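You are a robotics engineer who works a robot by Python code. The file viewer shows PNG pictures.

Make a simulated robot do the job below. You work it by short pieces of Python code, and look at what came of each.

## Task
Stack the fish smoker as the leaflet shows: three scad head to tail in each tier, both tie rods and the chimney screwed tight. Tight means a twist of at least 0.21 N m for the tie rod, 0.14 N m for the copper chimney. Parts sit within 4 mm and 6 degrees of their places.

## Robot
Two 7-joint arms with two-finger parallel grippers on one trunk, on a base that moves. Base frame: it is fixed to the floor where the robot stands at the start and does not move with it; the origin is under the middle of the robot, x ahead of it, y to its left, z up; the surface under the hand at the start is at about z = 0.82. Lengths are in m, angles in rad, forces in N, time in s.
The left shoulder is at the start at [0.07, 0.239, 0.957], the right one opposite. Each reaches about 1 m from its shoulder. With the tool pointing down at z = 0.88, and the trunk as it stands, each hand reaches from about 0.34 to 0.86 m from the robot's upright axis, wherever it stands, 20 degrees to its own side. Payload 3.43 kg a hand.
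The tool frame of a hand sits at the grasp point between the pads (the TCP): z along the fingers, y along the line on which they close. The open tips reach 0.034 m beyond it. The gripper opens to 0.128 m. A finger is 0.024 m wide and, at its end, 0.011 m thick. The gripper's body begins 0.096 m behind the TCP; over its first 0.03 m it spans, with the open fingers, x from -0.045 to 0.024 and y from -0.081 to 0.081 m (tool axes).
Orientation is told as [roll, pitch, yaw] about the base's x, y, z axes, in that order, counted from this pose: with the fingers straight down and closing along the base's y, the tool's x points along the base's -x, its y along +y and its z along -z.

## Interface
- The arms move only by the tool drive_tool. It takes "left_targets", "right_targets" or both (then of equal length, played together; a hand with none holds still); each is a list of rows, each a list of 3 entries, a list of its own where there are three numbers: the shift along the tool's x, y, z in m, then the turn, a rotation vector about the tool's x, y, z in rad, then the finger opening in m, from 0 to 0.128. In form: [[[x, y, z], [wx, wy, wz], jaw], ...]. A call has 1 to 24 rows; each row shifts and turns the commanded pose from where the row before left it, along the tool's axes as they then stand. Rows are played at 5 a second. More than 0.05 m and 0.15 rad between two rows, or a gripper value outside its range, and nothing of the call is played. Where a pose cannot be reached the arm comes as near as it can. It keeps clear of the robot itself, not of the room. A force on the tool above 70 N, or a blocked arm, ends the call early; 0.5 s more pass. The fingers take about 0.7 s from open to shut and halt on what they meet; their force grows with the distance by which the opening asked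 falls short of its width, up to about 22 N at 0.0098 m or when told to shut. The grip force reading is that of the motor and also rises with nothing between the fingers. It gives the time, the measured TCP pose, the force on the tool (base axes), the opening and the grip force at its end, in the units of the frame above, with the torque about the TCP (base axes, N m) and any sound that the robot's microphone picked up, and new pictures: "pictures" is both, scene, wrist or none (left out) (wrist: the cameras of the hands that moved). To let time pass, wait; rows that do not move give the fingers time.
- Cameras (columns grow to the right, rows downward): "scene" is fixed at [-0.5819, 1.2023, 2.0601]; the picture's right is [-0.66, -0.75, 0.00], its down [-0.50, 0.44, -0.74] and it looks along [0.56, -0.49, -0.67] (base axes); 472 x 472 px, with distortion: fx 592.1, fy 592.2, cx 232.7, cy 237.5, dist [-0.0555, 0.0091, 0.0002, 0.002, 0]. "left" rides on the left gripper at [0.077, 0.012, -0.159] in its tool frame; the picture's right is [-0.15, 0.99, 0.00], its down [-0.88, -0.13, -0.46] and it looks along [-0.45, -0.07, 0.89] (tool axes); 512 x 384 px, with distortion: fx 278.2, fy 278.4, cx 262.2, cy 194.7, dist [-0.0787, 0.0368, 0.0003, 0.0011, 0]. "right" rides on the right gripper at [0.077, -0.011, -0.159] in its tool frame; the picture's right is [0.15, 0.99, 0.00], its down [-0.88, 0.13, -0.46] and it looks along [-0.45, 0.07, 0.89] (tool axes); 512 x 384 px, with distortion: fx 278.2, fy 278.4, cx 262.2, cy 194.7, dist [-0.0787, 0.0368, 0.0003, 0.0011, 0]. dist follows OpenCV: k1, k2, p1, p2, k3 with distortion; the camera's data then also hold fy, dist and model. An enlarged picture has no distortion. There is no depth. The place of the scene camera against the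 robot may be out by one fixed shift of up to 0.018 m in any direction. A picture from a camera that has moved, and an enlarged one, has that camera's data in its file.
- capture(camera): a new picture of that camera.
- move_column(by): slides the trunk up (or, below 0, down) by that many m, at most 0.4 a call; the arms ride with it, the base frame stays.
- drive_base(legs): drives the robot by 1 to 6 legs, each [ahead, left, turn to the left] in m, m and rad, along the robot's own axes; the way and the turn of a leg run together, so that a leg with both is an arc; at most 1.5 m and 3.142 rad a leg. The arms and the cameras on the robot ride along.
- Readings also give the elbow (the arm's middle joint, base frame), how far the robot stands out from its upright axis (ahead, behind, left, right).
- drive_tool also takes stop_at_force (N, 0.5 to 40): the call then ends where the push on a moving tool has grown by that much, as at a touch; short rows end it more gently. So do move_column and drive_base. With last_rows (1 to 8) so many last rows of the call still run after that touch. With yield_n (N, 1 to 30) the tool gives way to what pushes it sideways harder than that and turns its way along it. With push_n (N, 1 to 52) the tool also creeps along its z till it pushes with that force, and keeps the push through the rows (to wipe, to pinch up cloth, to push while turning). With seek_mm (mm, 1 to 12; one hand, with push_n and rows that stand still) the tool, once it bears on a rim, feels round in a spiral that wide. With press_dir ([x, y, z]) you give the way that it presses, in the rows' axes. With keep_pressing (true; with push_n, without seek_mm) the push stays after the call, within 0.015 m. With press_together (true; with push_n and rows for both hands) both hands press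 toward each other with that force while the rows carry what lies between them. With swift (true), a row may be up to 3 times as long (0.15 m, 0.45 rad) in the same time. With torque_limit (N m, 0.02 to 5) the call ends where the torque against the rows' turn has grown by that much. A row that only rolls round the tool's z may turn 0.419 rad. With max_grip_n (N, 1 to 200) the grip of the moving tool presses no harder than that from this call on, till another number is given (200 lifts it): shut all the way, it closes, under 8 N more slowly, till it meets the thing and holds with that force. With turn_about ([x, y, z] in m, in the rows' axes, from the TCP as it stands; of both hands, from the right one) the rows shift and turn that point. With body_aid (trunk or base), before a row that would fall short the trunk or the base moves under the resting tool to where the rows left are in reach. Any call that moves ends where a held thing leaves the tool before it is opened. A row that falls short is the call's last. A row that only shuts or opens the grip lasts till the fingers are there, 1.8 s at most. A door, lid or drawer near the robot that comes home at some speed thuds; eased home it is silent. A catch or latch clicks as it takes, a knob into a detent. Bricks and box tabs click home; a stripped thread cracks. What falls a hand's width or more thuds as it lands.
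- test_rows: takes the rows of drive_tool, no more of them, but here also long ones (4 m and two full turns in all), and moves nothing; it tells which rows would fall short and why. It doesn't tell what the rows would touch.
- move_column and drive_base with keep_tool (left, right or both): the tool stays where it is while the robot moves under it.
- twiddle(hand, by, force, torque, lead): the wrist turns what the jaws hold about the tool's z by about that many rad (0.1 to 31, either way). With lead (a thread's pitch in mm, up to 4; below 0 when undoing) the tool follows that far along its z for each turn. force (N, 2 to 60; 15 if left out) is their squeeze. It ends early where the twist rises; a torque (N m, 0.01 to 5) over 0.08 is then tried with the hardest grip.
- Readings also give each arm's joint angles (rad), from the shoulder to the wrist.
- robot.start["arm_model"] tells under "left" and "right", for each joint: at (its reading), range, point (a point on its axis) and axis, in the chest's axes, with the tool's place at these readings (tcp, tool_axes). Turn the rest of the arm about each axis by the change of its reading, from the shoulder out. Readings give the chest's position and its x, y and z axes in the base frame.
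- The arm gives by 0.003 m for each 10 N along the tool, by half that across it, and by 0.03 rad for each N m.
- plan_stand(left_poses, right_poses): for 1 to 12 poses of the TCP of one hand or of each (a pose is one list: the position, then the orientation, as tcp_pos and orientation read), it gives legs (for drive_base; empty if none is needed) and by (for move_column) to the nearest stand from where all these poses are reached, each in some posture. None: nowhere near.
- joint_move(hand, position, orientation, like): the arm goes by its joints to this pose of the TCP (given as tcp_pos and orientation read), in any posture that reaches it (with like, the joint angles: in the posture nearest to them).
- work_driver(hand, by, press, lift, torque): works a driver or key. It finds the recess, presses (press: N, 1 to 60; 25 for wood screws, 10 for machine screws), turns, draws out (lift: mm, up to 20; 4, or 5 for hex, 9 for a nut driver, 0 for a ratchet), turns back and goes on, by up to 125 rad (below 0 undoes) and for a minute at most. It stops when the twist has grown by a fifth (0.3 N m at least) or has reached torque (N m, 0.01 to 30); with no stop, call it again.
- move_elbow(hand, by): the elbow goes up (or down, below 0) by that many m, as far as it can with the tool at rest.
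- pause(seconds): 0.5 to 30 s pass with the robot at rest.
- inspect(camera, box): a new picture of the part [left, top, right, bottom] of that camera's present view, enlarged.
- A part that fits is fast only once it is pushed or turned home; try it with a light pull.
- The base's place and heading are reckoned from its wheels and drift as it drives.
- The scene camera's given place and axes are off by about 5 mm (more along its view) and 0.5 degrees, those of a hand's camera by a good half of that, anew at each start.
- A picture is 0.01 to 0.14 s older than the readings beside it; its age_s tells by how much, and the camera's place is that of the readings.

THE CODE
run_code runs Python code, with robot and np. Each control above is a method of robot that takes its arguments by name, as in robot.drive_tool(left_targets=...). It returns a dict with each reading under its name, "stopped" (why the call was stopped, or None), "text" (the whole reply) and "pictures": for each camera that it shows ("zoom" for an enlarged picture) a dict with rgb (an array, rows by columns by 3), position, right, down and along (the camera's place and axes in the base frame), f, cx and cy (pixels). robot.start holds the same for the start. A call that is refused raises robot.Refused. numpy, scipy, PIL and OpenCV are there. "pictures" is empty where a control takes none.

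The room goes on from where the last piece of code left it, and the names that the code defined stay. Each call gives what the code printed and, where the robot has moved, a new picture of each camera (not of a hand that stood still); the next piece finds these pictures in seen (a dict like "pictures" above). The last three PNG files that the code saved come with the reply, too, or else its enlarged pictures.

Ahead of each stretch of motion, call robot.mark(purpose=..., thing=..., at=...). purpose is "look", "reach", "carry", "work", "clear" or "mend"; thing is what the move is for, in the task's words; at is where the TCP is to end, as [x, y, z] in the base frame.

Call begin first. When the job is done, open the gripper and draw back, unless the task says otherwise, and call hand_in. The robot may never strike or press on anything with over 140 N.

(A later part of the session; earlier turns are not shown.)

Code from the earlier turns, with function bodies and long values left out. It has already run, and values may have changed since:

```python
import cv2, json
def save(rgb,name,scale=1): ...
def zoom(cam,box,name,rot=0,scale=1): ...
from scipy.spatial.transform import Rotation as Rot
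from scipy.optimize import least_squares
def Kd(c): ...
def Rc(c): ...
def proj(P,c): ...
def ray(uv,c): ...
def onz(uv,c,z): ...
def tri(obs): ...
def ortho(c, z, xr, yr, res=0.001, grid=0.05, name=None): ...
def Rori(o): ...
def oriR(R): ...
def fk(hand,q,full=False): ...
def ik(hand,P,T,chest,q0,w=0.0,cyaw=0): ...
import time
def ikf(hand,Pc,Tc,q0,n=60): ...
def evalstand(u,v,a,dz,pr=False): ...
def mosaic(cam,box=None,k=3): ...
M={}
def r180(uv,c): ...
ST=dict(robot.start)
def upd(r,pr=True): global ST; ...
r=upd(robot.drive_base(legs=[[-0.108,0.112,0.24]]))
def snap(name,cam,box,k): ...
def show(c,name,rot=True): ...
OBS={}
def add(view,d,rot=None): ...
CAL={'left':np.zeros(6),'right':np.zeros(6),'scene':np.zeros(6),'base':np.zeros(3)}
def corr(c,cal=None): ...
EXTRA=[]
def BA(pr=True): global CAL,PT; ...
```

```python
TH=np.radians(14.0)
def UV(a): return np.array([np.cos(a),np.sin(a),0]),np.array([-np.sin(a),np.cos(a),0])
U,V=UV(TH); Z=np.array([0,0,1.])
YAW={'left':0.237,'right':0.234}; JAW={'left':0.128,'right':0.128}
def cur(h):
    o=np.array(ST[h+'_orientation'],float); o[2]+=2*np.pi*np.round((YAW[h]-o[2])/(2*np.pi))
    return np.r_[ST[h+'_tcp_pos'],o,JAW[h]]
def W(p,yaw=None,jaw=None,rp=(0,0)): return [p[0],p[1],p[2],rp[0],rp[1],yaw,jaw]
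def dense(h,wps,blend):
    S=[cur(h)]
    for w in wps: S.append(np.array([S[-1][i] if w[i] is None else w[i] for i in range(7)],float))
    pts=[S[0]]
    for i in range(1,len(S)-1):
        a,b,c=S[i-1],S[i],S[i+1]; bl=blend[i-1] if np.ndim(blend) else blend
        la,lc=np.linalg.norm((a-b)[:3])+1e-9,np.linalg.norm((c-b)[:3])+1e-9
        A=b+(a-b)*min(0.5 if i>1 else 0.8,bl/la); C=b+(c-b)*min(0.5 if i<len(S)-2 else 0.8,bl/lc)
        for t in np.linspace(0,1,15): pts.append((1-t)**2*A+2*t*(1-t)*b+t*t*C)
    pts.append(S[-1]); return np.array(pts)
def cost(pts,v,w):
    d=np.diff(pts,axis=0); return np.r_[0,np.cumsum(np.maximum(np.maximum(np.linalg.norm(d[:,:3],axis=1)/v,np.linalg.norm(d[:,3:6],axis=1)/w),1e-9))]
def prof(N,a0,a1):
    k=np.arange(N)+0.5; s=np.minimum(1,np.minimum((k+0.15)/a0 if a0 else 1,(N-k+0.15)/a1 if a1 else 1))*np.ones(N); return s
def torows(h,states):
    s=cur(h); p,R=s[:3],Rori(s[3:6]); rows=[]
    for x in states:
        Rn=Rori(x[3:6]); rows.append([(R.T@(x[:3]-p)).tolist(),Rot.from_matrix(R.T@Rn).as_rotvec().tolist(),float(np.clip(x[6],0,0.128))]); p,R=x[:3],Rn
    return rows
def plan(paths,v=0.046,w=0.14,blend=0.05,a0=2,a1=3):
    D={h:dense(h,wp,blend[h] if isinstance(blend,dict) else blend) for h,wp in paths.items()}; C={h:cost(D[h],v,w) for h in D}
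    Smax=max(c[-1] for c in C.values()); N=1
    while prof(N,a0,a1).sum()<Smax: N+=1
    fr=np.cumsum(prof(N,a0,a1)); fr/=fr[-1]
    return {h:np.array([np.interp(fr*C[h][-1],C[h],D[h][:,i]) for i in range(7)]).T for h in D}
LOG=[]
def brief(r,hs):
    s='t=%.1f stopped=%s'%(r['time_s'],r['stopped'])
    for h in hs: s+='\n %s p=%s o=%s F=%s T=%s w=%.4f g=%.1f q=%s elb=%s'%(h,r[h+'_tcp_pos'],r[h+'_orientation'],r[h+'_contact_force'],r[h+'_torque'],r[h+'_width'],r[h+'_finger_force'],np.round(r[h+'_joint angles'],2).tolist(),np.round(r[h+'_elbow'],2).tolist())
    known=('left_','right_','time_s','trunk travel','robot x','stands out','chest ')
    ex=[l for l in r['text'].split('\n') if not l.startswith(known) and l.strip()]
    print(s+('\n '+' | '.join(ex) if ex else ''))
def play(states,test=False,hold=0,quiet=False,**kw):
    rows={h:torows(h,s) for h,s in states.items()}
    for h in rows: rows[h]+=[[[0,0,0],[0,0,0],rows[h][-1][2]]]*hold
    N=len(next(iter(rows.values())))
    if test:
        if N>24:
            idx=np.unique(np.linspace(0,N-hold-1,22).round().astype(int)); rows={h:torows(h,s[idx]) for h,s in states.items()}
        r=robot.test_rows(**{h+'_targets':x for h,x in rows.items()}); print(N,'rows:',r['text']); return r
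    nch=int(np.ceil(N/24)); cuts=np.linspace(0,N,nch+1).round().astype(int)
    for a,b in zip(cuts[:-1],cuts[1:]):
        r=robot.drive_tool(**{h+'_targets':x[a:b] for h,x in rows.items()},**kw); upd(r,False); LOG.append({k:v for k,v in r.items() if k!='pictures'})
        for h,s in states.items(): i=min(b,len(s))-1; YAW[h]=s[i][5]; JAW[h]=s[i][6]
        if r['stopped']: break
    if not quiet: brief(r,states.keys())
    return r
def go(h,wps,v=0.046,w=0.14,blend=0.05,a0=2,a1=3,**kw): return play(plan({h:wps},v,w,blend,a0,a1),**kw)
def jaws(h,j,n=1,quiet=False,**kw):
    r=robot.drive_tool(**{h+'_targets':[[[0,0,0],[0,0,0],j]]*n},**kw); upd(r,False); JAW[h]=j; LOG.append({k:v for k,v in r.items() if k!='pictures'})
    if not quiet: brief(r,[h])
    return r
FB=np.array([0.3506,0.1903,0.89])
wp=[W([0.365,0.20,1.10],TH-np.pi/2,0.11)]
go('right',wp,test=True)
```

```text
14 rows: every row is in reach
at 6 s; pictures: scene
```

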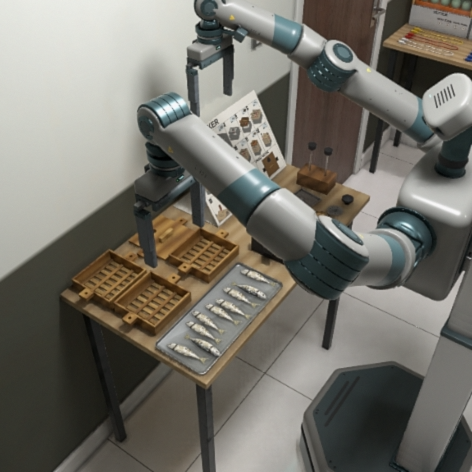

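```python
robot.mark(purpose='reach',thing='chip pan',at=[0.352,0.015,0.862])
r=go('right',[W([0.36,0.19,1.10],TH-np.pi/2,0.128)])
snap('R2','right',[110,0,420,255],4); show(M['R2'],'a.png'); print(M['R2']['rgb'].shape)
```

```text
t=9.8 stopped=None
 right p=[0.3566, 0.1878, 1.1001] o=[0.007, -0.003, -1.323] F=[0.2, -0.7, -0.1] T=[-0.01, -0.03, -0.03] w=0.1279 g=0.0 q=[2.13, 0.35, -1.87, 1.99, -1.12, 1.29, -0.08] elb=[0.38, -0.15, 1.42]
 right joints allow a turn about the tool's z of: [3.665, -2.967]
(1023, 1259, 3)
at 10 s; pictures: scene, right, a.png
```

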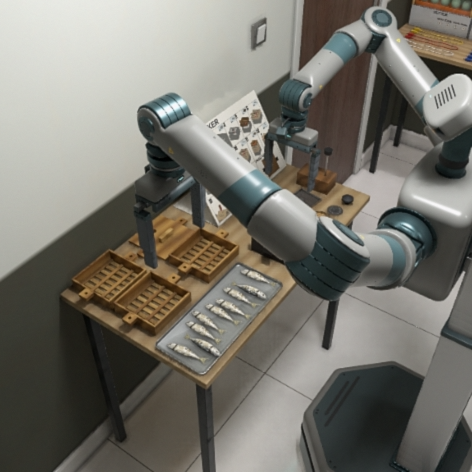

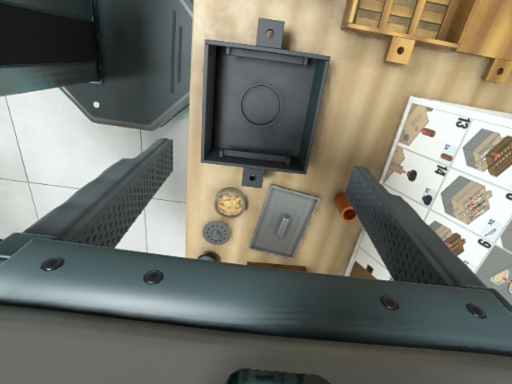

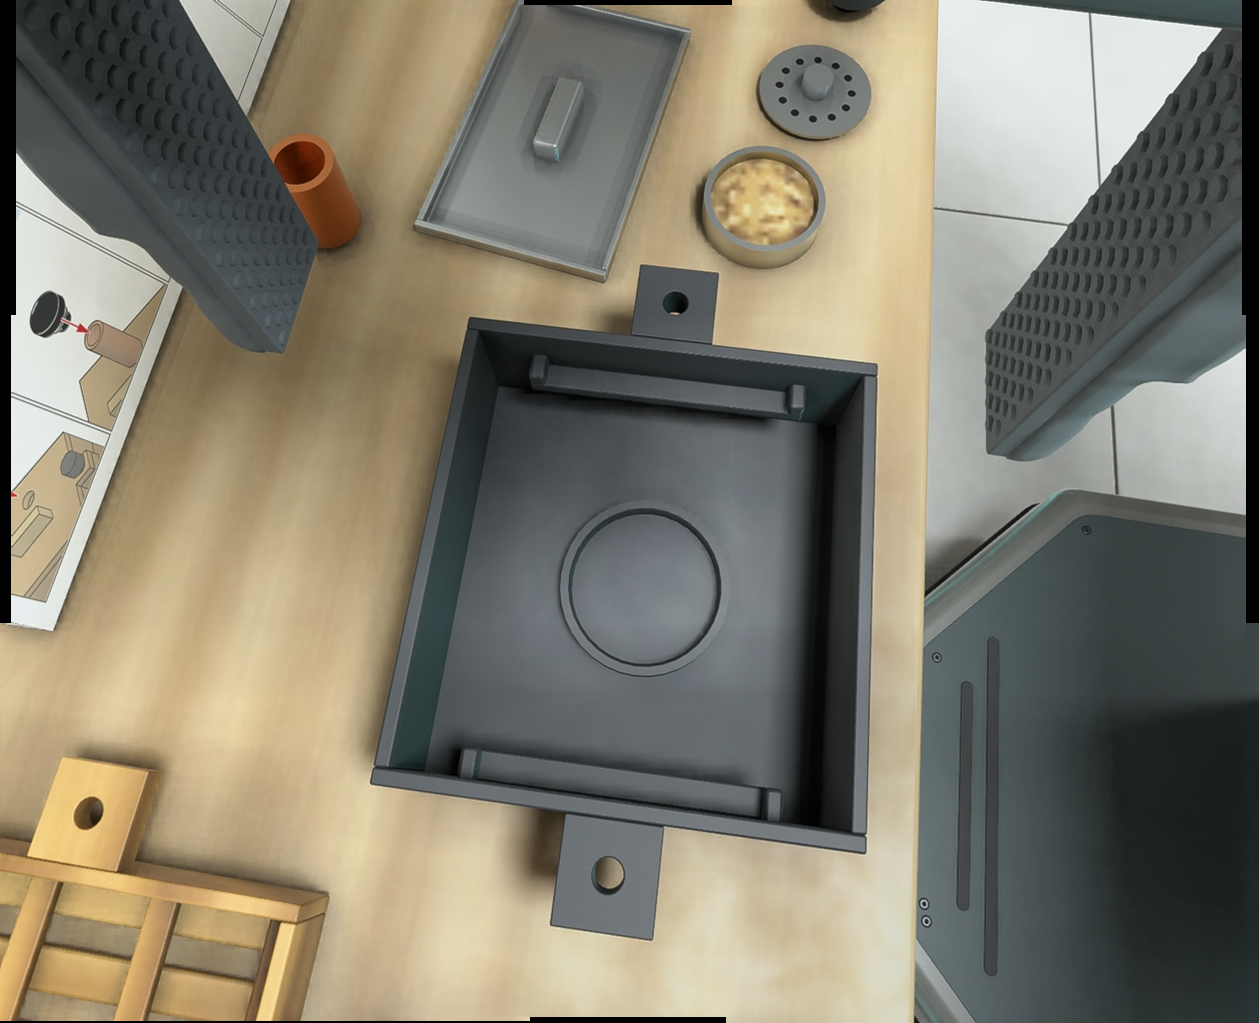

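```python
add('R2',{'fb_l':(608,873),'fb_r':(675,302),'A_r':(88,812),'fb_fl_top':(371,783),'fb_fr_top':(469,318),'fb_nr_top':(877,365),'fb_nl_top':(866,853),'dt_fl':(415,227),'dt_nl':(605,277),'dt_nr':(691,31),'pan':(764,198),'plid_top':(819,75),'plid':(815,90),'ring':(643,588),'chim':(301,160),'leaf_bl':(53,630),
 'stop_nr':(797,394),'stop_fr':(539,364),'stop_nl':(771,806),'stop_fl':(468,765),'dt_h':(559,112)})
add('S0',{'pan':(1357,487),'plid_top':(1434,444),'plid':(1433,457),'dt_nr':(1367,404),'fb_nr_top':(1356,528),'stop_nr':(1307,543),'stop_fr':(1171,487),'dt_h':(1252,411)})
add('L1',{'ring':(1142,545),'fb_nl_top':(1165,679),'stop_fr':(1255,413),'stop_nr':(1366,583)})
add('R1',{'dt_h':(1409,797)})
del OBS['fb_fl_top']['R1']
BA()
for k in ['fb_l','fb_r','fb_fl_top','fb_fr_top','fb_nr_top','fb_nl_top','ring','pan','plid_top','plid','dt_fl','dt_fr','dt_nr','dt_h','stop_nr','stop_fr','A_r','chim']: print(k,PT[k].round(4))
def ov(name,z,ctr,half,res=0.0002,yaw=None,grid=0.01,out=None,marks=()):
    # top view at height z, up = part's u, left = part's v, centred on ctr
    c=corr(M[name]); u,v=UV(TH if yaw is None else yaw); hu,hv=(half,half) if np.isscalar(half) else half
    a=np.arange(hu,-hu-1e-9,-res); b=np.arange(hv,-hv-1e-9,-res); A,B=np.meshgrid(a,b,indexing='ij')
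    P=np.array([ctr[0],ctr[1],z])+A.reshape(-1,1)*u+B.reshape(-1,1)*v
    uv=proj(P,c).astype(np.float32); im=cv2.remap(c['rgb'],uv[:,0].reshape(A.shape),uv[:,1].reshape(A.shape),cv2.INTER_CUBIC)
    if grid:
        o=im.copy()
        for k in range(-int(hu/grid),int(hu/grid)+1): r=int(round((hu-k*grid)/res)); cv2.line(o,(0,r),(im.shape[1],r),(255,0,0) if k==0 else (0,255,255),1)
        for k in range(-int(hv/grid),int(hv/grid)+1): r=int(round((hv-k*grid)/res)); cv2.line(o,(r,0),(r,im.shape[0]),(255,0,0) if k==0 else (0,255,255),1)
        im=cv2.addWeighted(im,0.72,o,0.28,0)
    if out: save(im,out)
    return im
d=PT['fb_l']-PT['fb_r']; FY=np.arctan2(-d[0],d[1]); FB=(PT['fb_l']+PT['fb_r'])/2; print(FB,np.degrees(FY),np.linalg.norm(d))
ov('R2',0.89,FB,(0.085,0.115),0.00025,FY,out='a.png');
```

```text
left [ 0.2 -0.6 -2.1  3.2 -1.2  2.8] [1.5 1.6 2.  1.6 1.8 2.5]
right [-4.4  0.5  2.5  2.7 -0.5  1.1] [1.3 1.1 2.1 2.  2.2 2.6]
scene [ 1.9 -0.2 10.1 -2.  -4.3 10.2] [4.4 3.8 4.4 2.  2.8 2.7]
base [ 0.6  3.1 -0.1] [0.8 0.9 1. ]
rms 0.77 {'L0': {'eye1': [-0.1, -4.8]}, 'S0': {'fb_fr_top': [-3.5, -0.2], 'dt_fl': [0.0, -3.9]}, 'L1': {'dt_fl': [3.8, -0.5], 'fb_nl_top': [1.4, 3.5], 'stop_nr': [-2.7, -0.3]}}
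fb_l [0.3283 0.2777 0.8899]
fb_r [0.3776 0.0999 0.8899]
fb_fl_top [0.4039 0.2835 0.8913]
fb_fr_top [0.446  0.1341 0.8878]
fb_nr_top [0.3009 0.0943 0.8884]
fb_nl_top [0.2593 0.2434 0.8893]
ring [0.3527 0.1904 0.8326]
pan [0.3667 0.0153 0.8375]
plid_top [ 0.3651 -0.0588  0.8362]
plid [ 0.3651 -0.0587  0.8245]
dt_fl [0.5086 0.0832 0.8273]
dt_fr [ 0.5226 -0.0583  0.827 ]
dt_nr [ 0.4342 -0.0696  0.8235]
dt_h [0.4714 0.0067 0.8343]
stop_nr [0.3247 0.1089 0.8681]
stop_fr [0.42   0.1347 0.867 ]
A_r [0.4899 0.3282 0.8627]
chim [0.5445 0.0954 0.8785]
[0.35294552 0.18880339 0.88992783] 15.486229934557162 0.18447411912461847
at 10 s; pictures: a.png
```

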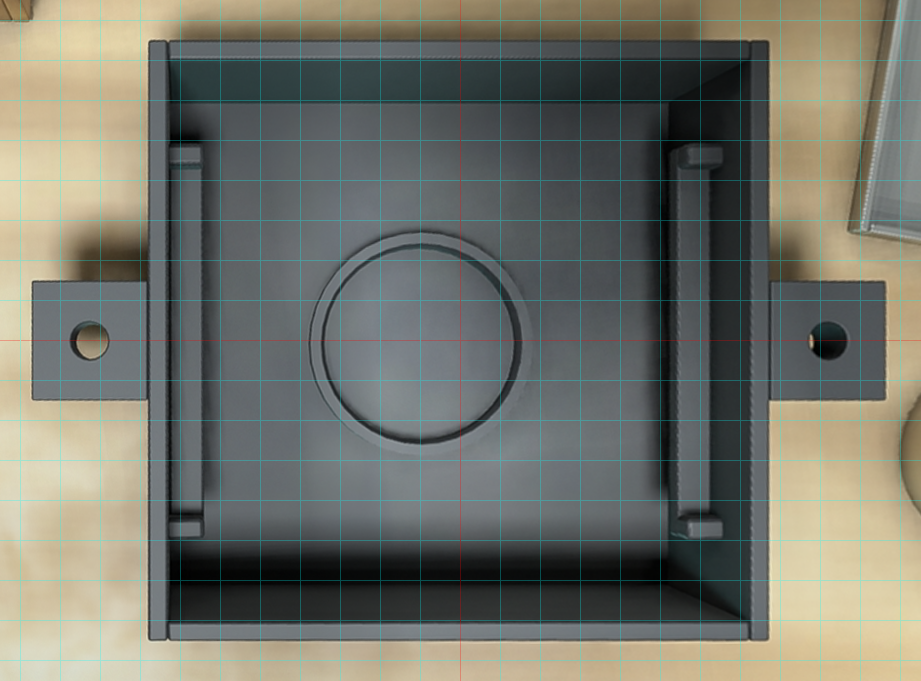

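```python
def toolpts(c,P): return c['tcp']+np.atleast_2d(P)@c['R'].T
ims=[]
for h,boxes in [('right',[[125,125,210,189],[325,150,410,214]]),('left',[[135,155,220,219],[325,125,410,189]])]:
    row=[]
    for i,b in enumerate(boxes):
        c=dict(robot.inspect(camera=h,box=b)['pictures']['zoom']); c['cam']=h; c['tcp']=np.array(ST[h+'_tcp_pos']); c['R']=Rori(ST[h+'_orientation']); M['fin_%s%d'%(h,i)]=c
        im=c['rgb'].copy(); s=-1 if i==0 else 1; w=ST[h+'_width']/2
        for cc,col in [(c,(255,0,0)),(corr(c),(0,255,0))]:
            uv=proj(toolpts(c,[[0.012,s*w,0.0],[0.012,s*w,0.034],[-0.012,s*w,0.034],[-0.012,s*w,0.0]]),cc)
            cv2.polylines(im,[uv.round().astype(np.int32)],False,col,1)
        row.append(im)
    ims.append(np.hstack(row))
save(np.vstack(ims),'a.png',1.4)
c=M['R2']; print('cam in tool',c['R'].T@(c['position']-c['tcp']), Rc(c)@c['R'])
c=M['R1']; print('cam in tool',c['R'].T@(c['position']-c['tcp']), Rc(c)@c['R'])
```

```text
cam in tool [ 0.07586309 -0.0111455  -0.15801019] [[ 0.14630979  0.98931706  0.00198626]
 [-0.88068524  0.13102726 -0.45525397]
 [-0.45061539  0.06486503  0.89033171]]
cam in tool [ 0.07876843 -0.01268308 -0.15857359] [[ 0.14440309  0.98945241  0.00138818]
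 [-0.88027235  0.12914502 -0.4564541 ]
 [-0.45187147  0.06467874  0.8897354 ]]
at 10 s; pictures: a.png
```

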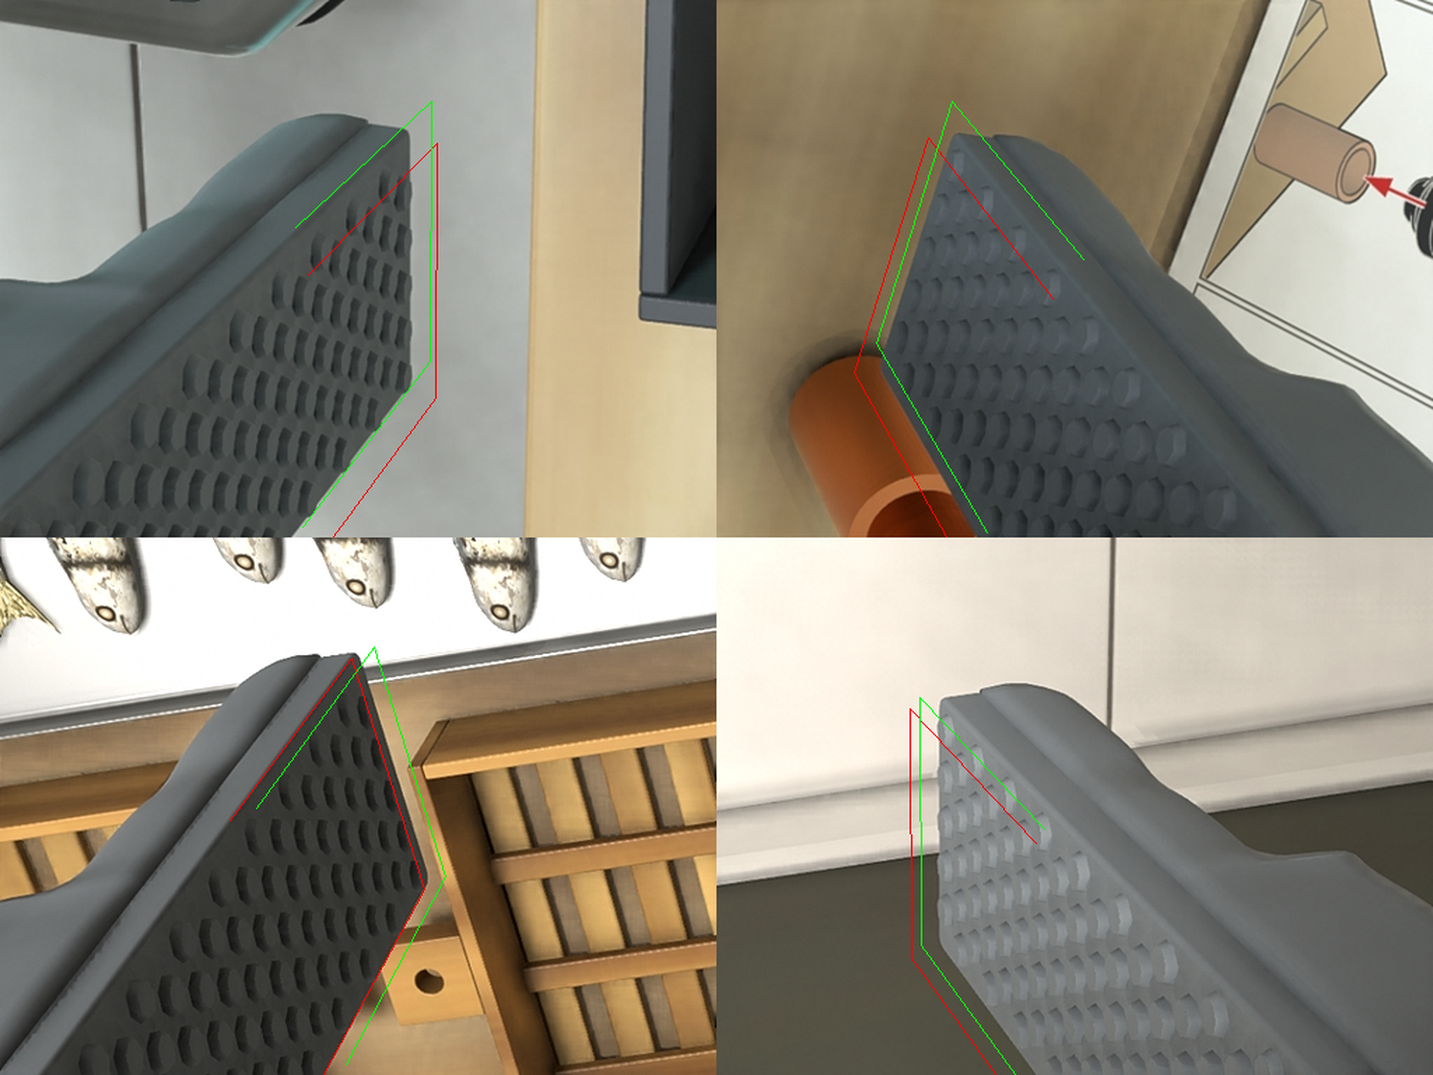

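```python
for h in ['right','left']:
  for i in range(2):
    r=robot.capture(camera=h); c=r['pictures'][h]
    if h+'_tcp_pos' in r:
        R=Rori(r[h+'_orientation']); print(h,r[h+'_tcp_pos'],r[h+'_orientation'],c['position'],(R.T@(c['position']-r[h+'_tcp_pos'])).round(4))
    else: print(r.keys(), c['position'],c['right'],c['along'])
print(r['text']); print(M['R2']['position'],M['L1']['position'])
for h in ['left','right']:
    c=robot.start['pictures'][h]; R=Rori(robot.start[h+'_orientation']); print((R.T@(c['position']-robot.start[h+'_tcp_pos'])).round(4),(Rc(c)@R).round(4))
```

```text
dict_keys(['stopped', 'text', 'taken', 'pictures']) [0.326  0.2588 1.2578] [0.9232 0.3845 0.0045] [ 0.1801 -0.422  -0.8885]
dict_keys(['stopped', 'text', 'taken', 'pictures']) [0.326  0.2588 1.2578] [0.9232 0.3845 0.0045] [ 0.1801 -0.422  -0.8885]
dict_keys(['stopped', 'text', 'taken', 'pictures']) [0.0444 0.7329 1.5051] [-0.0891  0.9961 -0.0025] [ 0.4533  0.0382 -0.8905]
dict_keys(['stopped', 'text', 'taken', 'pictures']) [0.0444 0.7329 1.5051] [-0.0891  0.9961 -0.0025] [ 0.4533  0.0382 -0.8905]
taken
[0.326  0.2588 1.2578] [0.0462 0.7333 1.5058]
[ 0.077   0.0104 -0.159 ] [[-0.1479  0.9891  0.0016]
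 [-0.8804 -0.1308 -0.4558]
 [-0.4505 -0.0687  0.8901]]
[ 0.0771 -0.0124 -0.1588] [[ 0.1434  0.9897  0.001 ]
 [-0.88    0.1279 -0.4575]
 [-0.4529  0.0648  0.8893]]
at 10 s; pictures: none, as the robot has not moved
```

```python
a=ov('R2',0.8375,PT['pan'],(0.045,0.045),0.0002,FY); b=ov('R2',0.8245,PT['plid'],(0.045,0.045),0.0002,FY); c=ov('R2',0.8326,FB,(0.045,0.045),0.0002,FY)
save(np.hstack([a,b,c]),'a.png')
DT=(PT['dt_fl']+PT['dt_nr'])/2; d=PT['dt_fl']-PT['dt_fr']; DY=np.arctan2(-d[0],d[1]); print(DT,np.degrees(DY))
ov('R2',0.827,DT,(0.06,0.085),0.0002,DY,out='b.png')
r=robot.inspect(camera='scene',box=[290,165,368,243]); save(r['pictures']['zoom']['rgb'],'c.png',2)
```

```text
[0.47137279 0.00678206 0.82539605] 5.68681406214305
at 10 s; pictures: a.png, b.png, c.png
```

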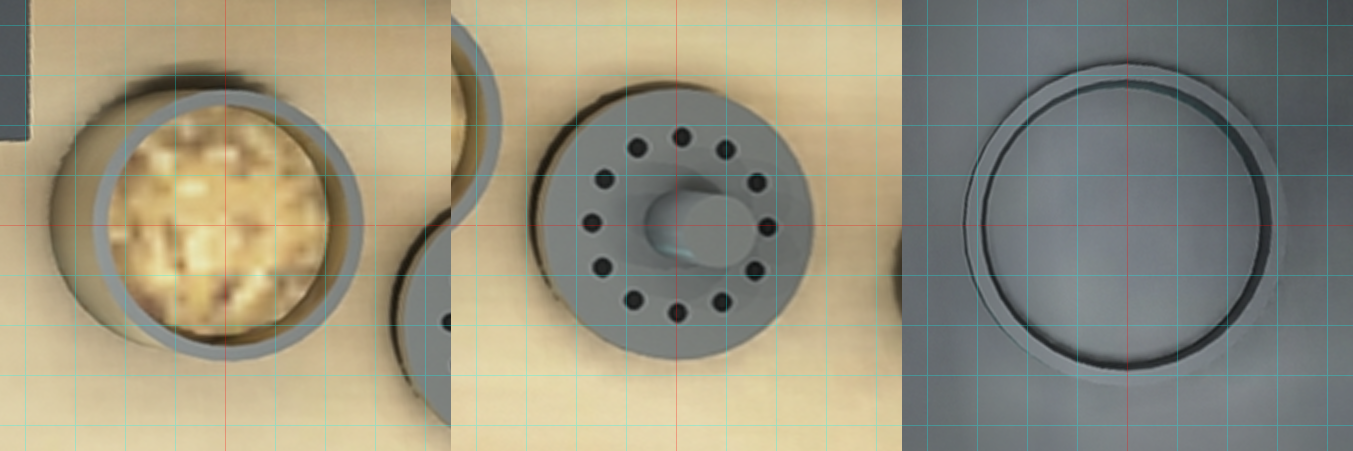

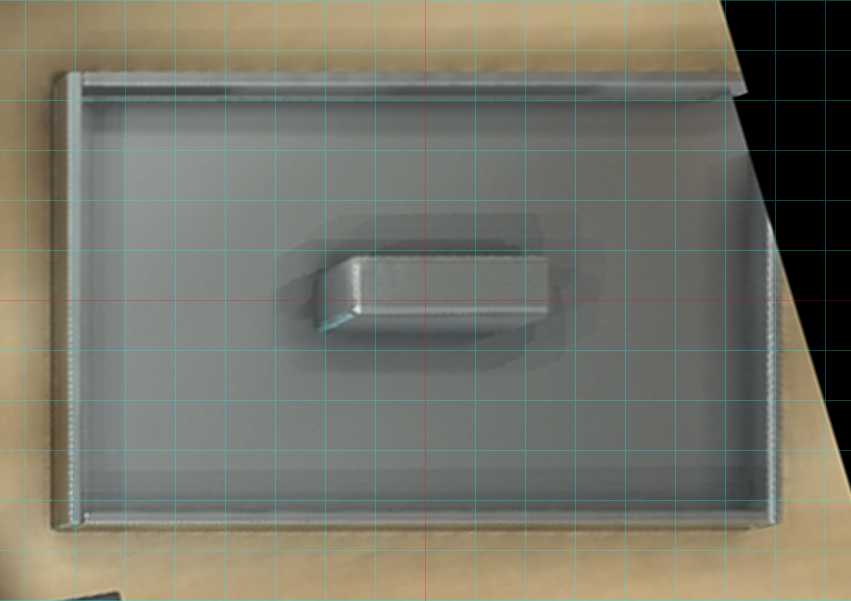

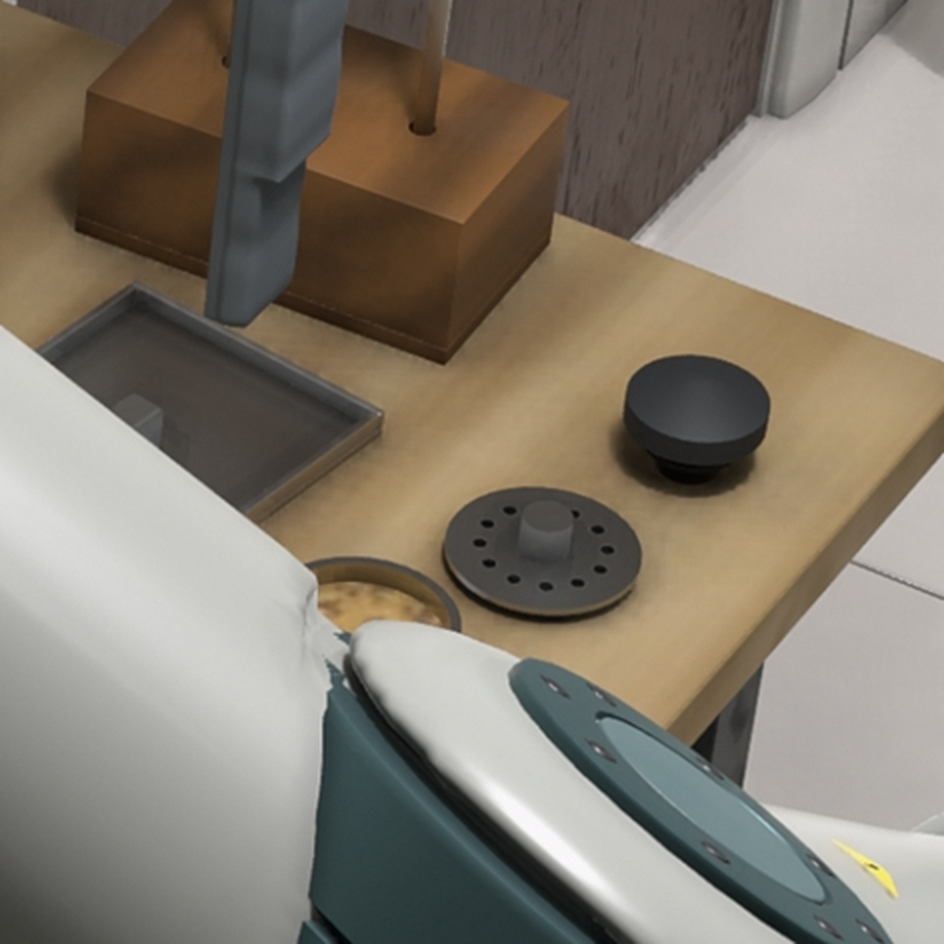

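```python
def camtool(r,h):
    c=r['pictures'][h]; R=Rori(r[h+'_orientation']); return (R.T@(c['position']-r[h+'_tcp_pos'])).round(4),(Rc(c)@R).round(4)
p=PT['pan'].copy()
r=go('right',[W([p[0],p[1],0.99],FY-np.pi/2,0.08),W([p[0],p[1],0.915],None,0.074)],blend=0.06,pictures='wrist')
print(camtool(r,'right'))
time.sleep(1); c=robot.capture(camera='right')['pictures']['right']; print(c['position'],r['pictures']['right']['position'],p)
snap('R3','right',[150,0,420,255],3); show(M['R3'],'a.png'); print(M['R3']['rgb'].shape)
```

```text
t=12.3 stopped=None
 right p=[0.365, 0.0132, 0.9145] o=[-0.004, 0.004, -1.301] F=[-0.4, -0.6, -0.3] T=[0.0, 0.01, -0.03] w=0.0735 g=0.1 q=[1.88, 0.73, -2.15, 2.29, -1.63, 1.14, -0.1] elb=[0.38, -0.29, 1.29]
 right joints allow a turn about the tool's z of: [2.967, -2.793]
(array([ 0.0776, -0.0116, -0.1585]), array([[ 0.147 ,  0.9892, -0.0012],
       [-0.8813,  0.1304, -0.4543],
       [-0.4492,  0.0678,  0.8908]]))
[0.3339 0.0845 1.0734] [0.3339 0.0845 1.0734] [0.3667093  0.01527596 0.83753666]
(769, 825, 3)
at 12 s; pictures: scene, right, a.png
```

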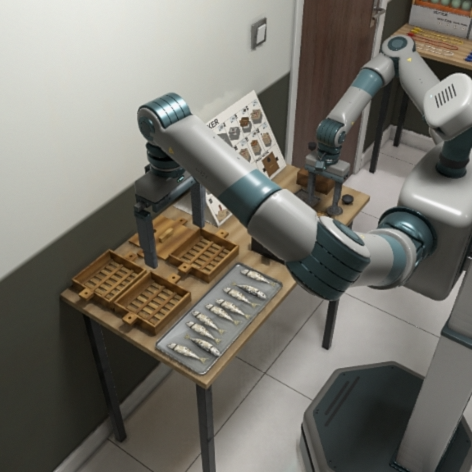

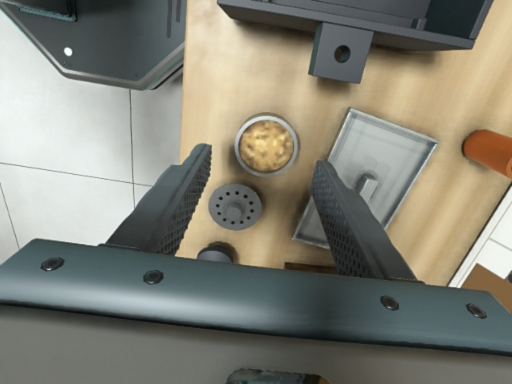

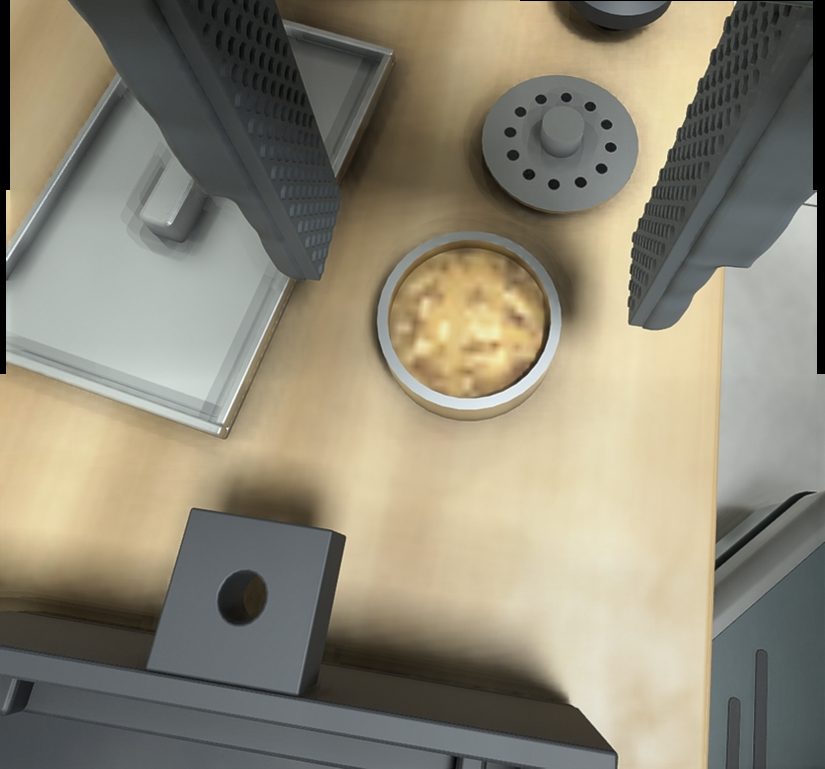

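```python
from scipy.ndimage import map_coordinates, gaussian_filter1d
def edges(c,P,T,rng,pol=0):
    uv=proj(P,c); t=proj(P+T*1e-4,c)-uv; t/=np.linalg.norm(t,axis=1,keepdims=True); n=np.c_[t[:,1],-t[:,0]]
    s=np.arange(-rng-3,rng+3.01,0.25); im=c['rgb']
    prof=0
    for dt in (-1.5,0,1.5):
        X=uv[:,0,None]+n[:,0,None]*s+t[:,0,None]*dt; Y=uv[:,1,None]+n[:,1,None]*s+t[:,1,None]*dt
        prof=prof+cv2.remap(im,X.astype(np.float32),Y.astype(np.float32),cv2.INTER_CUBIC).astype(float)
    g=gaussian_filter1d(prof/3,3.5,axis=1,order=1)*4
    m=np.linalg.norm(g,axis=2) if pol==0 else np.maximum(0,pol*g.sum(2))/1.7
    m=m*np.exp(-0.5*(s/(rng*1.0))**2); m[:,np.abs(s)>rng]=0
    i=m.argmax(1); ok=(m.max(1)>2.0)&(np.abs(s[i])<rng-0.3)&(uv[:,0]>4)&(uv[:,1]>4)&(uv[:,0]<im.shape[1]-5)&(uv[:,1]<im.shape[0]-5)
    return uv+n*s[i][:,None],n,ok
def fitmodel(views,model,x0,free,rngs=(0.003,0.0015,0.0008),pol=0,dbg=None,masks=None):
    x=np.array(x0,float); cs=[corr(M[v]) if isinstance(v,str) else v for v in views]
    for rg in rngs:
        P,T=model(x); E=[]
        for j,c in enumerate(cs):
            sc=c['f']/np.mean((P-c['position'])@np.array(c['along'])); e,n,ok=edges(c,P,T,max(2.0,rg*sc),pol)
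            if masks and masks[j] is not None: ok&=masks[j](P,c)
            E.append((e,n,ok))
        def f(y):
            xx=x.copy(); xx[free]=y; P,_=model(xx)
            return np.concatenate([((proj(P,c)-e)*n).sum(1)[ok] for c,(e,n,ok) in zip(cs,E)])
        s=least_squares(f,x[free],loss='cauchy',f_scale=0.7,x_scale=0.001); x[free]=s.x
    if dbg:
        P,_=model(x); ims=[]
        for c,(e,n,ok) in zip(cs,E):
            uv=proj(P,c); lo=np.maximum(0,uv.min(0)-25).astype(int); hi=np.minimum(c['rgb'].shape[1::-1],uv.max(0)+25).astype(int); im=c['rgb'][lo[1]:hi[1],lo[0]:hi[0]]; k=min(520/im.shape[0],700/im.shape[1]); im=cv2.resize(im,None,fx=k,fy=k,interpolation=cv2.INTER_CUBIC)
            for q,o in zip(uv,ok): cv2.circle(im,tuple((((q-lo)+0.5)*k-0.5).round().astype(int).tolist()),1,(0,255,0) if o else (255,0,0),-1)
            ims.append(np.pad(im,((0,522-im.shape[0]),(0,4),(0,0))))
        save(np.hstack(ims),dbg)
    return x,float(np.median(np.abs(s.fun))),float(np.mean(np.abs(s.fun)<1))
def circ(x,n=60):
    a=np.linspace(0,2*np.pi,n,endpoint=False); return x[:3]+x[3]*np.c_[np.cos(a),np.sin(a),0*a],np.c_[-np.sin(a),np.cos(a),0*a]
def obs_circle(name,view,p,r,rngs=(0.002,0.001,0.0006),store=True,dbg=None):
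    x,e,fr=fitmodel([view],circ,np.r_[p,r],[0,1,3],rngs,dbg=dbg)
    if store: OBS.setdefault(name,{})[view]=proj(x[:3],corr(M[view]))[0]
    print(name,view,x.round(4),round(e,2),round(fr,2)); return x
add('R3',{'pan':(469,320),'plid':(560,142),'plid_top':(562,124),'fb_r':(242,597),'dt_nl':(227,438),'dt_nr':(395,50),'fb_nr_top':(618,753)})
BA(False)
for v in ['R2','R3']:
    obs_circle('pan',v,onz(OBS['pan'][v],corr(M[v]),PT['pan'][2]),0.027); obs_circle('plid',v,onz(OBS['plid'][v],corr(M[v]),PT['plid'][2]),0.027)
for k in ['fb_l','fb_r','A_l','A_r','B_l','B_r','C_l','C_r','lid_l','lid_r']:
    for v in OBS[k]:
        if v!='S0': obs_circle(k,v,onz(OBS[k][v],corr(M[v]),PT[k][2]),0.0048,(0.001,0.0007))
BA()
for k in ['fb_l','fb_r','pan','plid','plid_top','dt_nl','dt_nr']: print(k,PT[k].round(4))
for l in LOG: print(l['left_tcp_pos'],l['left_orientation'],l['chest position'],l['robot x, y, heading'],l['chest axes'][2])
print(robot.capture(camera='left')['pictures']['left']['position'])
```

```text
pan R2 [0.366  0.016  0.8397 0.027 ] 0.01 1.0
plid R2 [ 0.3645 -0.0575  0.8257  0.0274] 0.23 0.92
pan R3 [0.3661 0.0157 0.8397 0.0271] 0.02 1.0
plid R3 [ 0.3647 -0.0584  0.8257  0.0272] 0.01 0.98
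fb_l L0 [0.3282 0.2774 0.8904 0.0047] 0.03 1.0
fb_l L1 [0.3283 0.2778 0.8904 0.0046] 0.05 1.0
fb_l R2 [0.3283 0.2782 0.8904 0.0048] 0.2 0.92
fb_r L1 [0.3767 0.1004 0.8909 0.0046] 0.05 1.0
fb_r R2 [0.3769 0.1004 0.8909 0.0047] 0.12 0.93
fb_r R3 [0.3769 0.1003 0.8909 0.0049] 0.04 1.0
A_l L0 [0.4454 0.5067 0.8624 0.0046] 0.05 1.0
A_l R1 [0.4453 0.5067 0.8624 0.0046] 0.03 1.0
A_r R1 [0.4896 0.3278 0.8632 0.0045] 0.05 1.0
A_r L1 [0.4897 0.3281 0.8632 0.0046] 0.03 1.0
A_r R2 [0.4898 0.3278 0.8632 0.0047] 0.09 1.0
B_l L0 [0.3884 0.7354 0.862  0.0047] 0.02 1.0
B_l R1 [0.3885 0.7353 0.862  0.0046] 0.06 1.0
B_l L1 [0.3889 0.7354 0.862  0.0046] 0.05 1.0
B_r L0 [0.4329 0.5563 0.8627 0.0047] 0.02 1.0
B_r R1 [0.433  0.5561 0.8627 0.0046] 0.04 1.0
B_r L1 [0.4331 0.5564 0.8627 0.0046] 0.07 0.98
C_l R1 [0.5438 0.7787 0.8618 0.0045] 0.05 1.0
C_l L1 [0.5444 0.7789 0.8618 0.0046] 0.07 1.0
C_r L0 [0.588  0.5997 0.8621 0.0046] 0.04 1.0
C_r L1 [0.5888 0.5997 0.8621 0.0046] 0.08 1.0
lid_l L0 [0.6051 0.5468 0.8335 0.0046] 0.04 1.0
lid_l R1 [0.6057 0.5462 0.8335 0.0046] 0.15 1.0
lid_l L1 [0.606  0.5468 0.8335 0.0046] 0.03 1.0
lid_r L0 [0.6501 0.3679 0.8332 0.0045] 0.09 1.0
lid_r R1 [0.65   0.3676 0.8332 0.0047] 0.09 1.0
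left [-0.8 -0.7 -2.3  3.1 -0.8  3.9] [1.4 1.5 2.1 1.6 1.7 1.9]
right [-4.7  0.7  2.6  3.1  0.1  2.6] [0.9 1.  2.1 1.5 1.3 1.9]
scene [ 3.2  0.7  9.  -2.3 -4.7  8.9] [3.9 2.9 4.3 2.  2.7 2. ]
base [ 0.2  3.1 -0.3] [0.8 0.8 1. ]
rms 0.78 {'L0': {'eye1': [-0.2, -4.8]}, 'S0': {'fb_fr_top': [-3.4, 0.0], 'dt_fl': [0.2, -3.7]}, 'L1': {'dt_fl': [3.5, -0.6], 'fb_nl_top': [1.4, 3.5], 'stop_nr': [-2.8, -0.3]}, 'R2': {'dt_nl': [-2.3, -1.9]}}
fb_l [0.3284 0.2781 0.8909]
fb_r [0.377  0.1005 0.8909]
pan [0.3664 0.0154 0.8384]
plid [ 0.365  -0.0589  0.8245]
plid_top [ 0.3649 -0.0581  0.8369]
dt_nl [0.4177 0.074  0.8264]
dt_nr [ 0.4343 -0.0698  0.8241]
[0.1238, 0.74, 1.3452] [-0.002, 0.001, 0.237] [-0.1163, 0.1062, 1.2056] [-0.1191, 0.1042, 0.232] [0.0024, 0.0022, 1.0]
[0.1238, 0.7398, 1.3453] [-0.002, 0.001, 0.237] [-0.1182, 0.1051, 1.2051] [-0.1191, 0.1042, 0.232] [0.0024, 0.0014, 1.0]
[0.0444 0.7328 1.5051]
at 12 s; pictures: none, as the robot has not moved
```

```python
ims=[]
for i,b in enumerate([[165,130,250,194],[285,145,370,209]]):
    c=dict(robot.inspect(camera='right',box=b)['pictures']['zoom']); c['cam']='right'; c['tcp']=np.array(ST['right_tcp_pos']); c['R']=Rori(ST['right_orientation']); M['fin_rightb%d'%i]=c; ims.append(c['rgb'])
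save(np.hstack(ims),'a.png',1.4)
for n in ['L0','L1','fin_left0','R0','R1','R2','R3']:
    c=M[n]; print(n,(c['R'].T@(c['position']-c['tcp'])).round(4),Rot.from_matrix((Rc(c)@c['R'])).as_rotvec().round(4))
```

```text
L0 [ 0.077   0.0104 -0.159 ] [ 0.3484  0.4071 -1.6831]
L1 [ 0.0779  0.012  -0.1603] [ 0.3507  0.4062 -1.684 ]
fin_left0 [ 0.079   0.0114 -0.1598] [ 0.3493  0.4059 -1.6829]
R0 [ 0.0771 -0.0124 -0.1588] [ 0.3904  0.3393 -1.3978]
R1 [ 0.0788 -0.0127 -0.1586] [ 0.3893  0.3386 -1.3968]
R2 [ 0.0759 -0.0111 -0.158 ] [ 0.388   0.3376 -1.395 ]
R3 [ 0.0776 -0.0116 -0.1585] [ 0.3894  0.3342 -1.3952]
at 12 s; pictures: a.png
```

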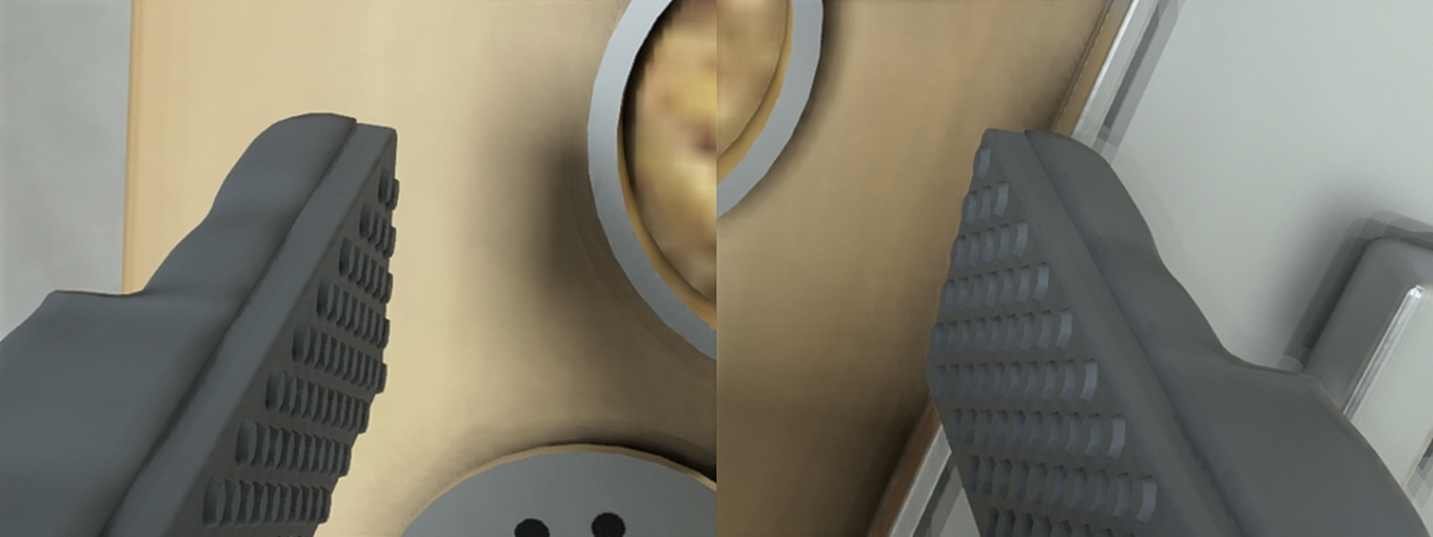

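```python
MOUNT={}
for h,ns,p in [('left',['L0','L1','fin_left0'],[0.0772,0.0117,-0.1593]),('right',['R0','R1','R2','R3'],[0.0772,-0.0114,-0.1587])]:
    MOUNT[h]=(np.array(p),Rot.from_matrix([Rc(M[n])@M[n]['R'] for n in ns]).mean().as_matrix())
def intool(c):
    o=dict(c); p,R=MOUNT[c['cam']]; o['position']=p; o['right'],o['down'],o['along']=R; o['R']=np.eye(3); o['tcp']=np.zeros(3); o['epoch']=1; return o
FIN=[('fin_right0',0.1279,-1,(292,94),(293.6,278.6)),('fin_right1',0.1279,1,(168.7,95.7),(119.4,251.4)),('fin_left0',0.1283,-1,(255.7,83.9),(305,246)),('fin_left1',0.1283,1,(160,116),(159.4,288.9)),('fin_rightb0',0.0735,-1,(282.9,91.4),(272,280)),('fin_rightb1',0.0735,1,(192.3,92.1),(151.6,275))]
def fincost(cal,pt,hx=0.0112,dy=0.0008,zt=0.0335):
    out=[]
    for n,w,s,a,b in FIN:
        c=corr(intool(M[n]),cal); out.append((proj([[hx,s*(w/2+dy),zt],[-hx,s*(w/2+dy),zt]],c)-np.array([a,b])).ravel()/np.array([3,3,3,5]))
    return np.concatenate(out)
def ff(x): return np.r_[fincost({'left':x[:6],'right':x[6:12]},None,x[12],x[13],0.0335),x[:12]/np.array([.003]*3+[.004]*3+[.003]*3+[.004]*3)]
s=least_squares(ff,np.r_[np.zeros(12),0.011,0.0008],x_scale=0.001); print((s.x*1000).round(2),s.fun.round(1))
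hx_,dy_=s.x[12:]
EXTRA=[lambda cal,pt: fincost(cal,pt,hx_,dy_)]
BA()
keep={n:{k:M[n][k] for k in ['position','right','down','along']} for n in ['L0','L1','R1','R2','R3']}; calA={k:v.copy() for k,v in CAL.items()}
for n in keep:
    c=M[n]; p,R=MOUNT[c['cam']]; c['position']=c['tcp']+c['R']@p; c['right'],c['down'],c['along']=R@c['R'].T
print('from TCP readings'); BA()
for n in keep: M[n].update(keep[n])
CAL=calA; BA(False)
for k in ['fb_l','fb_r','pan','plid','plid_top','fb_fl_bot']: print(k,PT[k].round(4))
```

```text
[ 1.72 -1.64 -2.13  0.29  0.23  0.93 -2.88  0.25  2.77 -0.26 -0.27  1.07
 11.84  1.43] [ 0.3  0.3 -0.1 -0.3  0.4 -0.4 -0.8  2.2 -0.3 -0.2  0.1 -0.  -0.1 -0.1
  0.2  0.4  0.   0.7 -0.2 -0.8  0.6 -0.1 -0.3 -1.9  0.6 -0.5 -0.7  0.1
  0.1  0.2 -1.   0.1  0.9 -0.1 -0.1  0.3]
left [ 2.4 -1.1 -1.6  2.5 -4.6  2.1] [0.4 0.3 0.5 0.6 1.1 0.9]
right [-2.7  1.   3.4  2.9 -3.   2.6] [0.3 0.2 0.4 0.6 0.6 0.9]
scene [-0.6  0.2  5.  -2.9 -7.5 10.2] [3.4 2.2 3.8 1.6 2.6 1.2]
base [ 1.2  3.6 -1.2] [0.5 0.5 1. ]
rms 0.83 {'L0': {'eye1': [-0.1, -4.7]}, 'S0': {'fb_fr_top': [-3.4, 0.1], 'dt_fl': [0.5, -3.7]}, 'L1': {'dt_fl': [2.7, -0.7], 'fb_nl_top': [1.6, 5.1], 'stop_nr': [-2.7, -0.1]}, 'R2': {'dt_nl': [-3.2, -2.5]}}
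from TCP readings
left [ 2.9 -1.5 -1.6  0.  -6.1  2.7] [0.4 0.3 0.5 0.6 1.1 0.9]
right [-2.4  1.2  2.9  4.1 -2.6  1.9] [0.3 0.2 0.4 0.6 0.6 0.9]
scene [ 0.5 -1.7  8.7  0.2 -6.7  9.3] [3.4 2.2 3.7 1.6 2.6 1.2]
base [1.8 1.7 0.1] [0.5 0.5 1. ]
rms 0.84 {'L0': {'eye1': [-0.2, -4.5]}, 'S0': {'fb_fr_top': [-4.5, 0.2], 'dt_fl': [-0.4, -3.7]}, 'L1': {'dt_fl': [2.8, -0.7], 'fb_nl_top': [1.5, 3.4], 'stop_nr': [-4.2, -0.7], 'stop_fr': [-2.9, -1.0]}, 'R2': {'dt_nl': [-2.0, -1.7], 'stop_nr': [2.7, -0.6]}}
fb_l [0.3284 0.279  0.8911]
fb_r [0.3767 0.1018 0.8914]
pan [0.3662 0.0172 0.8397]
plid [ 0.3649 -0.0567  0.826 ]
plid_top [ 0.3647 -0.0559  0.8384]
fb_fl_bot [0.4051 0.2814 0.8217]
at 12 s; pictures: none, as the robot has not moved
```

```python
def fuse(c,h):
    # mean of the tool pose as read and as the camera's place gives it
    p,R=MOUNT[h]; Rt=Rc(c).T@R; pt=np.array(c['position'])-Rt@p
    Rm=Rot.from_matrix([Rt,Rori(ST[h+'_orientation'])]).mean().as_matrix(); return (pt+np.array(ST[h+'_tcp_pos']))/2,Rm
def snap(name,cam,box,k):
    c=mosaic(cam,box,k)
    if cam!='scene':
        c['raw']={a:c[a] for a in ['position','right','down','along']}; c['read']=(ST[cam+'_tcp_pos'],ST[cam+'_orientation']); c['w']=ST[cam+'_width']
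        c['tcp'],c['R']=fuse(c,cam); p,R=MOUNT[cam]; c['position']=c['tcp']+c['R']@p; c['right'],c['down'],c['along']=R@c['R'].T
    M[name]=c; return c
for n in ['L0','L1','R1','R2','R3']:
    c=M[n]; p,R=MOUNT[c['cam']]; c['raw']=keep[n]; Rt=Rc(c).T@R; pt=np.array(c['position'])-Rt@p
    c['R']=Rot.from_matrix([Rt,c['R']]).mean().as_matrix(); c['tcp']=(pt+c['tcp'])/2; c['position']=c['tcp']+c['R']@p; c['right'],c['down'],c['along']=R@c['R'].T
BA()
def cur(h):
    c=robot.capture(camera=h)['pictures'][h]; p,R=fuse(c,h); o=oriR(R); o[2]+=2*np.pi*np.round((YAW[h]-o[2])/(2*np.pi))
    return np.r_[p,o,JAW[h]]
_cur=cur; _cc={}
def cur(h):
    key=(h,ST['time_s'],JAW[h])
    if key not in _cc: _cc[key]=_cur(h)
    return _cc[key].copy()
d=PT['fb_l']-PT['fb_r']; FY=np.arctan2(-d[0],d[1]); FB=(PT['fb_l']+PT['fb_r'])/2; print(FB,np.degrees(FY),PT['pan'],PT['plid'],PT['plid_top'])
p=onz(OBS['pan']['R3'],corr(M['R3']),PT['pan'][2]); print(p,cur('right'))
r=go('right',[W([p[0],p[1],0.89],FY-np.pi/2,0.074),W([p[0],p[1],0.864])],v=0.02,blend=0.01)
r=jaws('right',0.0)
```

```text
left [ 2.7 -1.3 -1.6  1.3 -5.4  2.4] [0.4 0.3 0.5 0.6 1.1 0.9]
right [-2.5  1.1  3.2  3.5 -2.8  2.2] [0.3 0.2 0.4 0.6 0.6 0.9]
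scene [-0.  -0.7  7.  -1.4 -7.   9.7] [3.3 2.2 3.7 1.6 2.6 1.2]
base [ 1.5  2.7 -0.6] [0.5 0.5 1. ]
rms 0.81 {'L0': {'eye1': [-0.1, -4.6]}, 'S0': {'fb_fr_top': [-3.9, 0.2], 'dt_fl': [-0.0, -3.7]}, 'L1': {'dt_fl': [2.8, -0.7], 'fb_nl_top': [1.6, 4.2], 'stop_nr': [-3.5, -0.4], 'stop_fr': [-2.6, -0.8]}, 'R2': {'dt_nl': [-2.5, -2.1]}}
[0.35266901 0.19075057 0.89074299] 15.31938673390681 [0.36644123 0.01640293 0.8380507 ] [ 0.36505258 -0.05801428  0.8242777 ] [ 0.36492946 -0.05718446  0.83677842]
[0.36642885 0.01642817 0.8380507 ] [ 0.36498911  0.01360632  0.9143557  -0.00315481  0.00503148 -1.30013997
  0.074     ]
t=13.9 stopped=None
 right p=[0.367, 0.0169, 0.865] o=[-0.004, -0.003, -1.308] F=[-0.4, 0.3, -0.6] T=[0.01, 0.02, 0.0] w=0.0735 g=0.1 q=[1.79, 0.7, -2.19, 2.25, -1.75, 1.1, -0.05] elb=[0.39, -0.28, 1.26]
 right joints allow a turn about the tool's z of: [3.142, -2.967]
t=14.8 stopped=None
 right p=[0.367, 0.0171, 0.8652] o=[-0.006, -0.001, -1.31] F=[-0.1, -0.2, -0.1] T=[0.0, 0.0, 0.0] w=0.0531 g=22.3 q=[1.79, 0.7, -2.19, 2.25, -1.74, 1.1, -0.05] elb=[0.39, -0.28, 1.26]
 right joints allow a turn about the tool's z of: [3.142, -2.967]
at 15 s; pictures: scene, right
```

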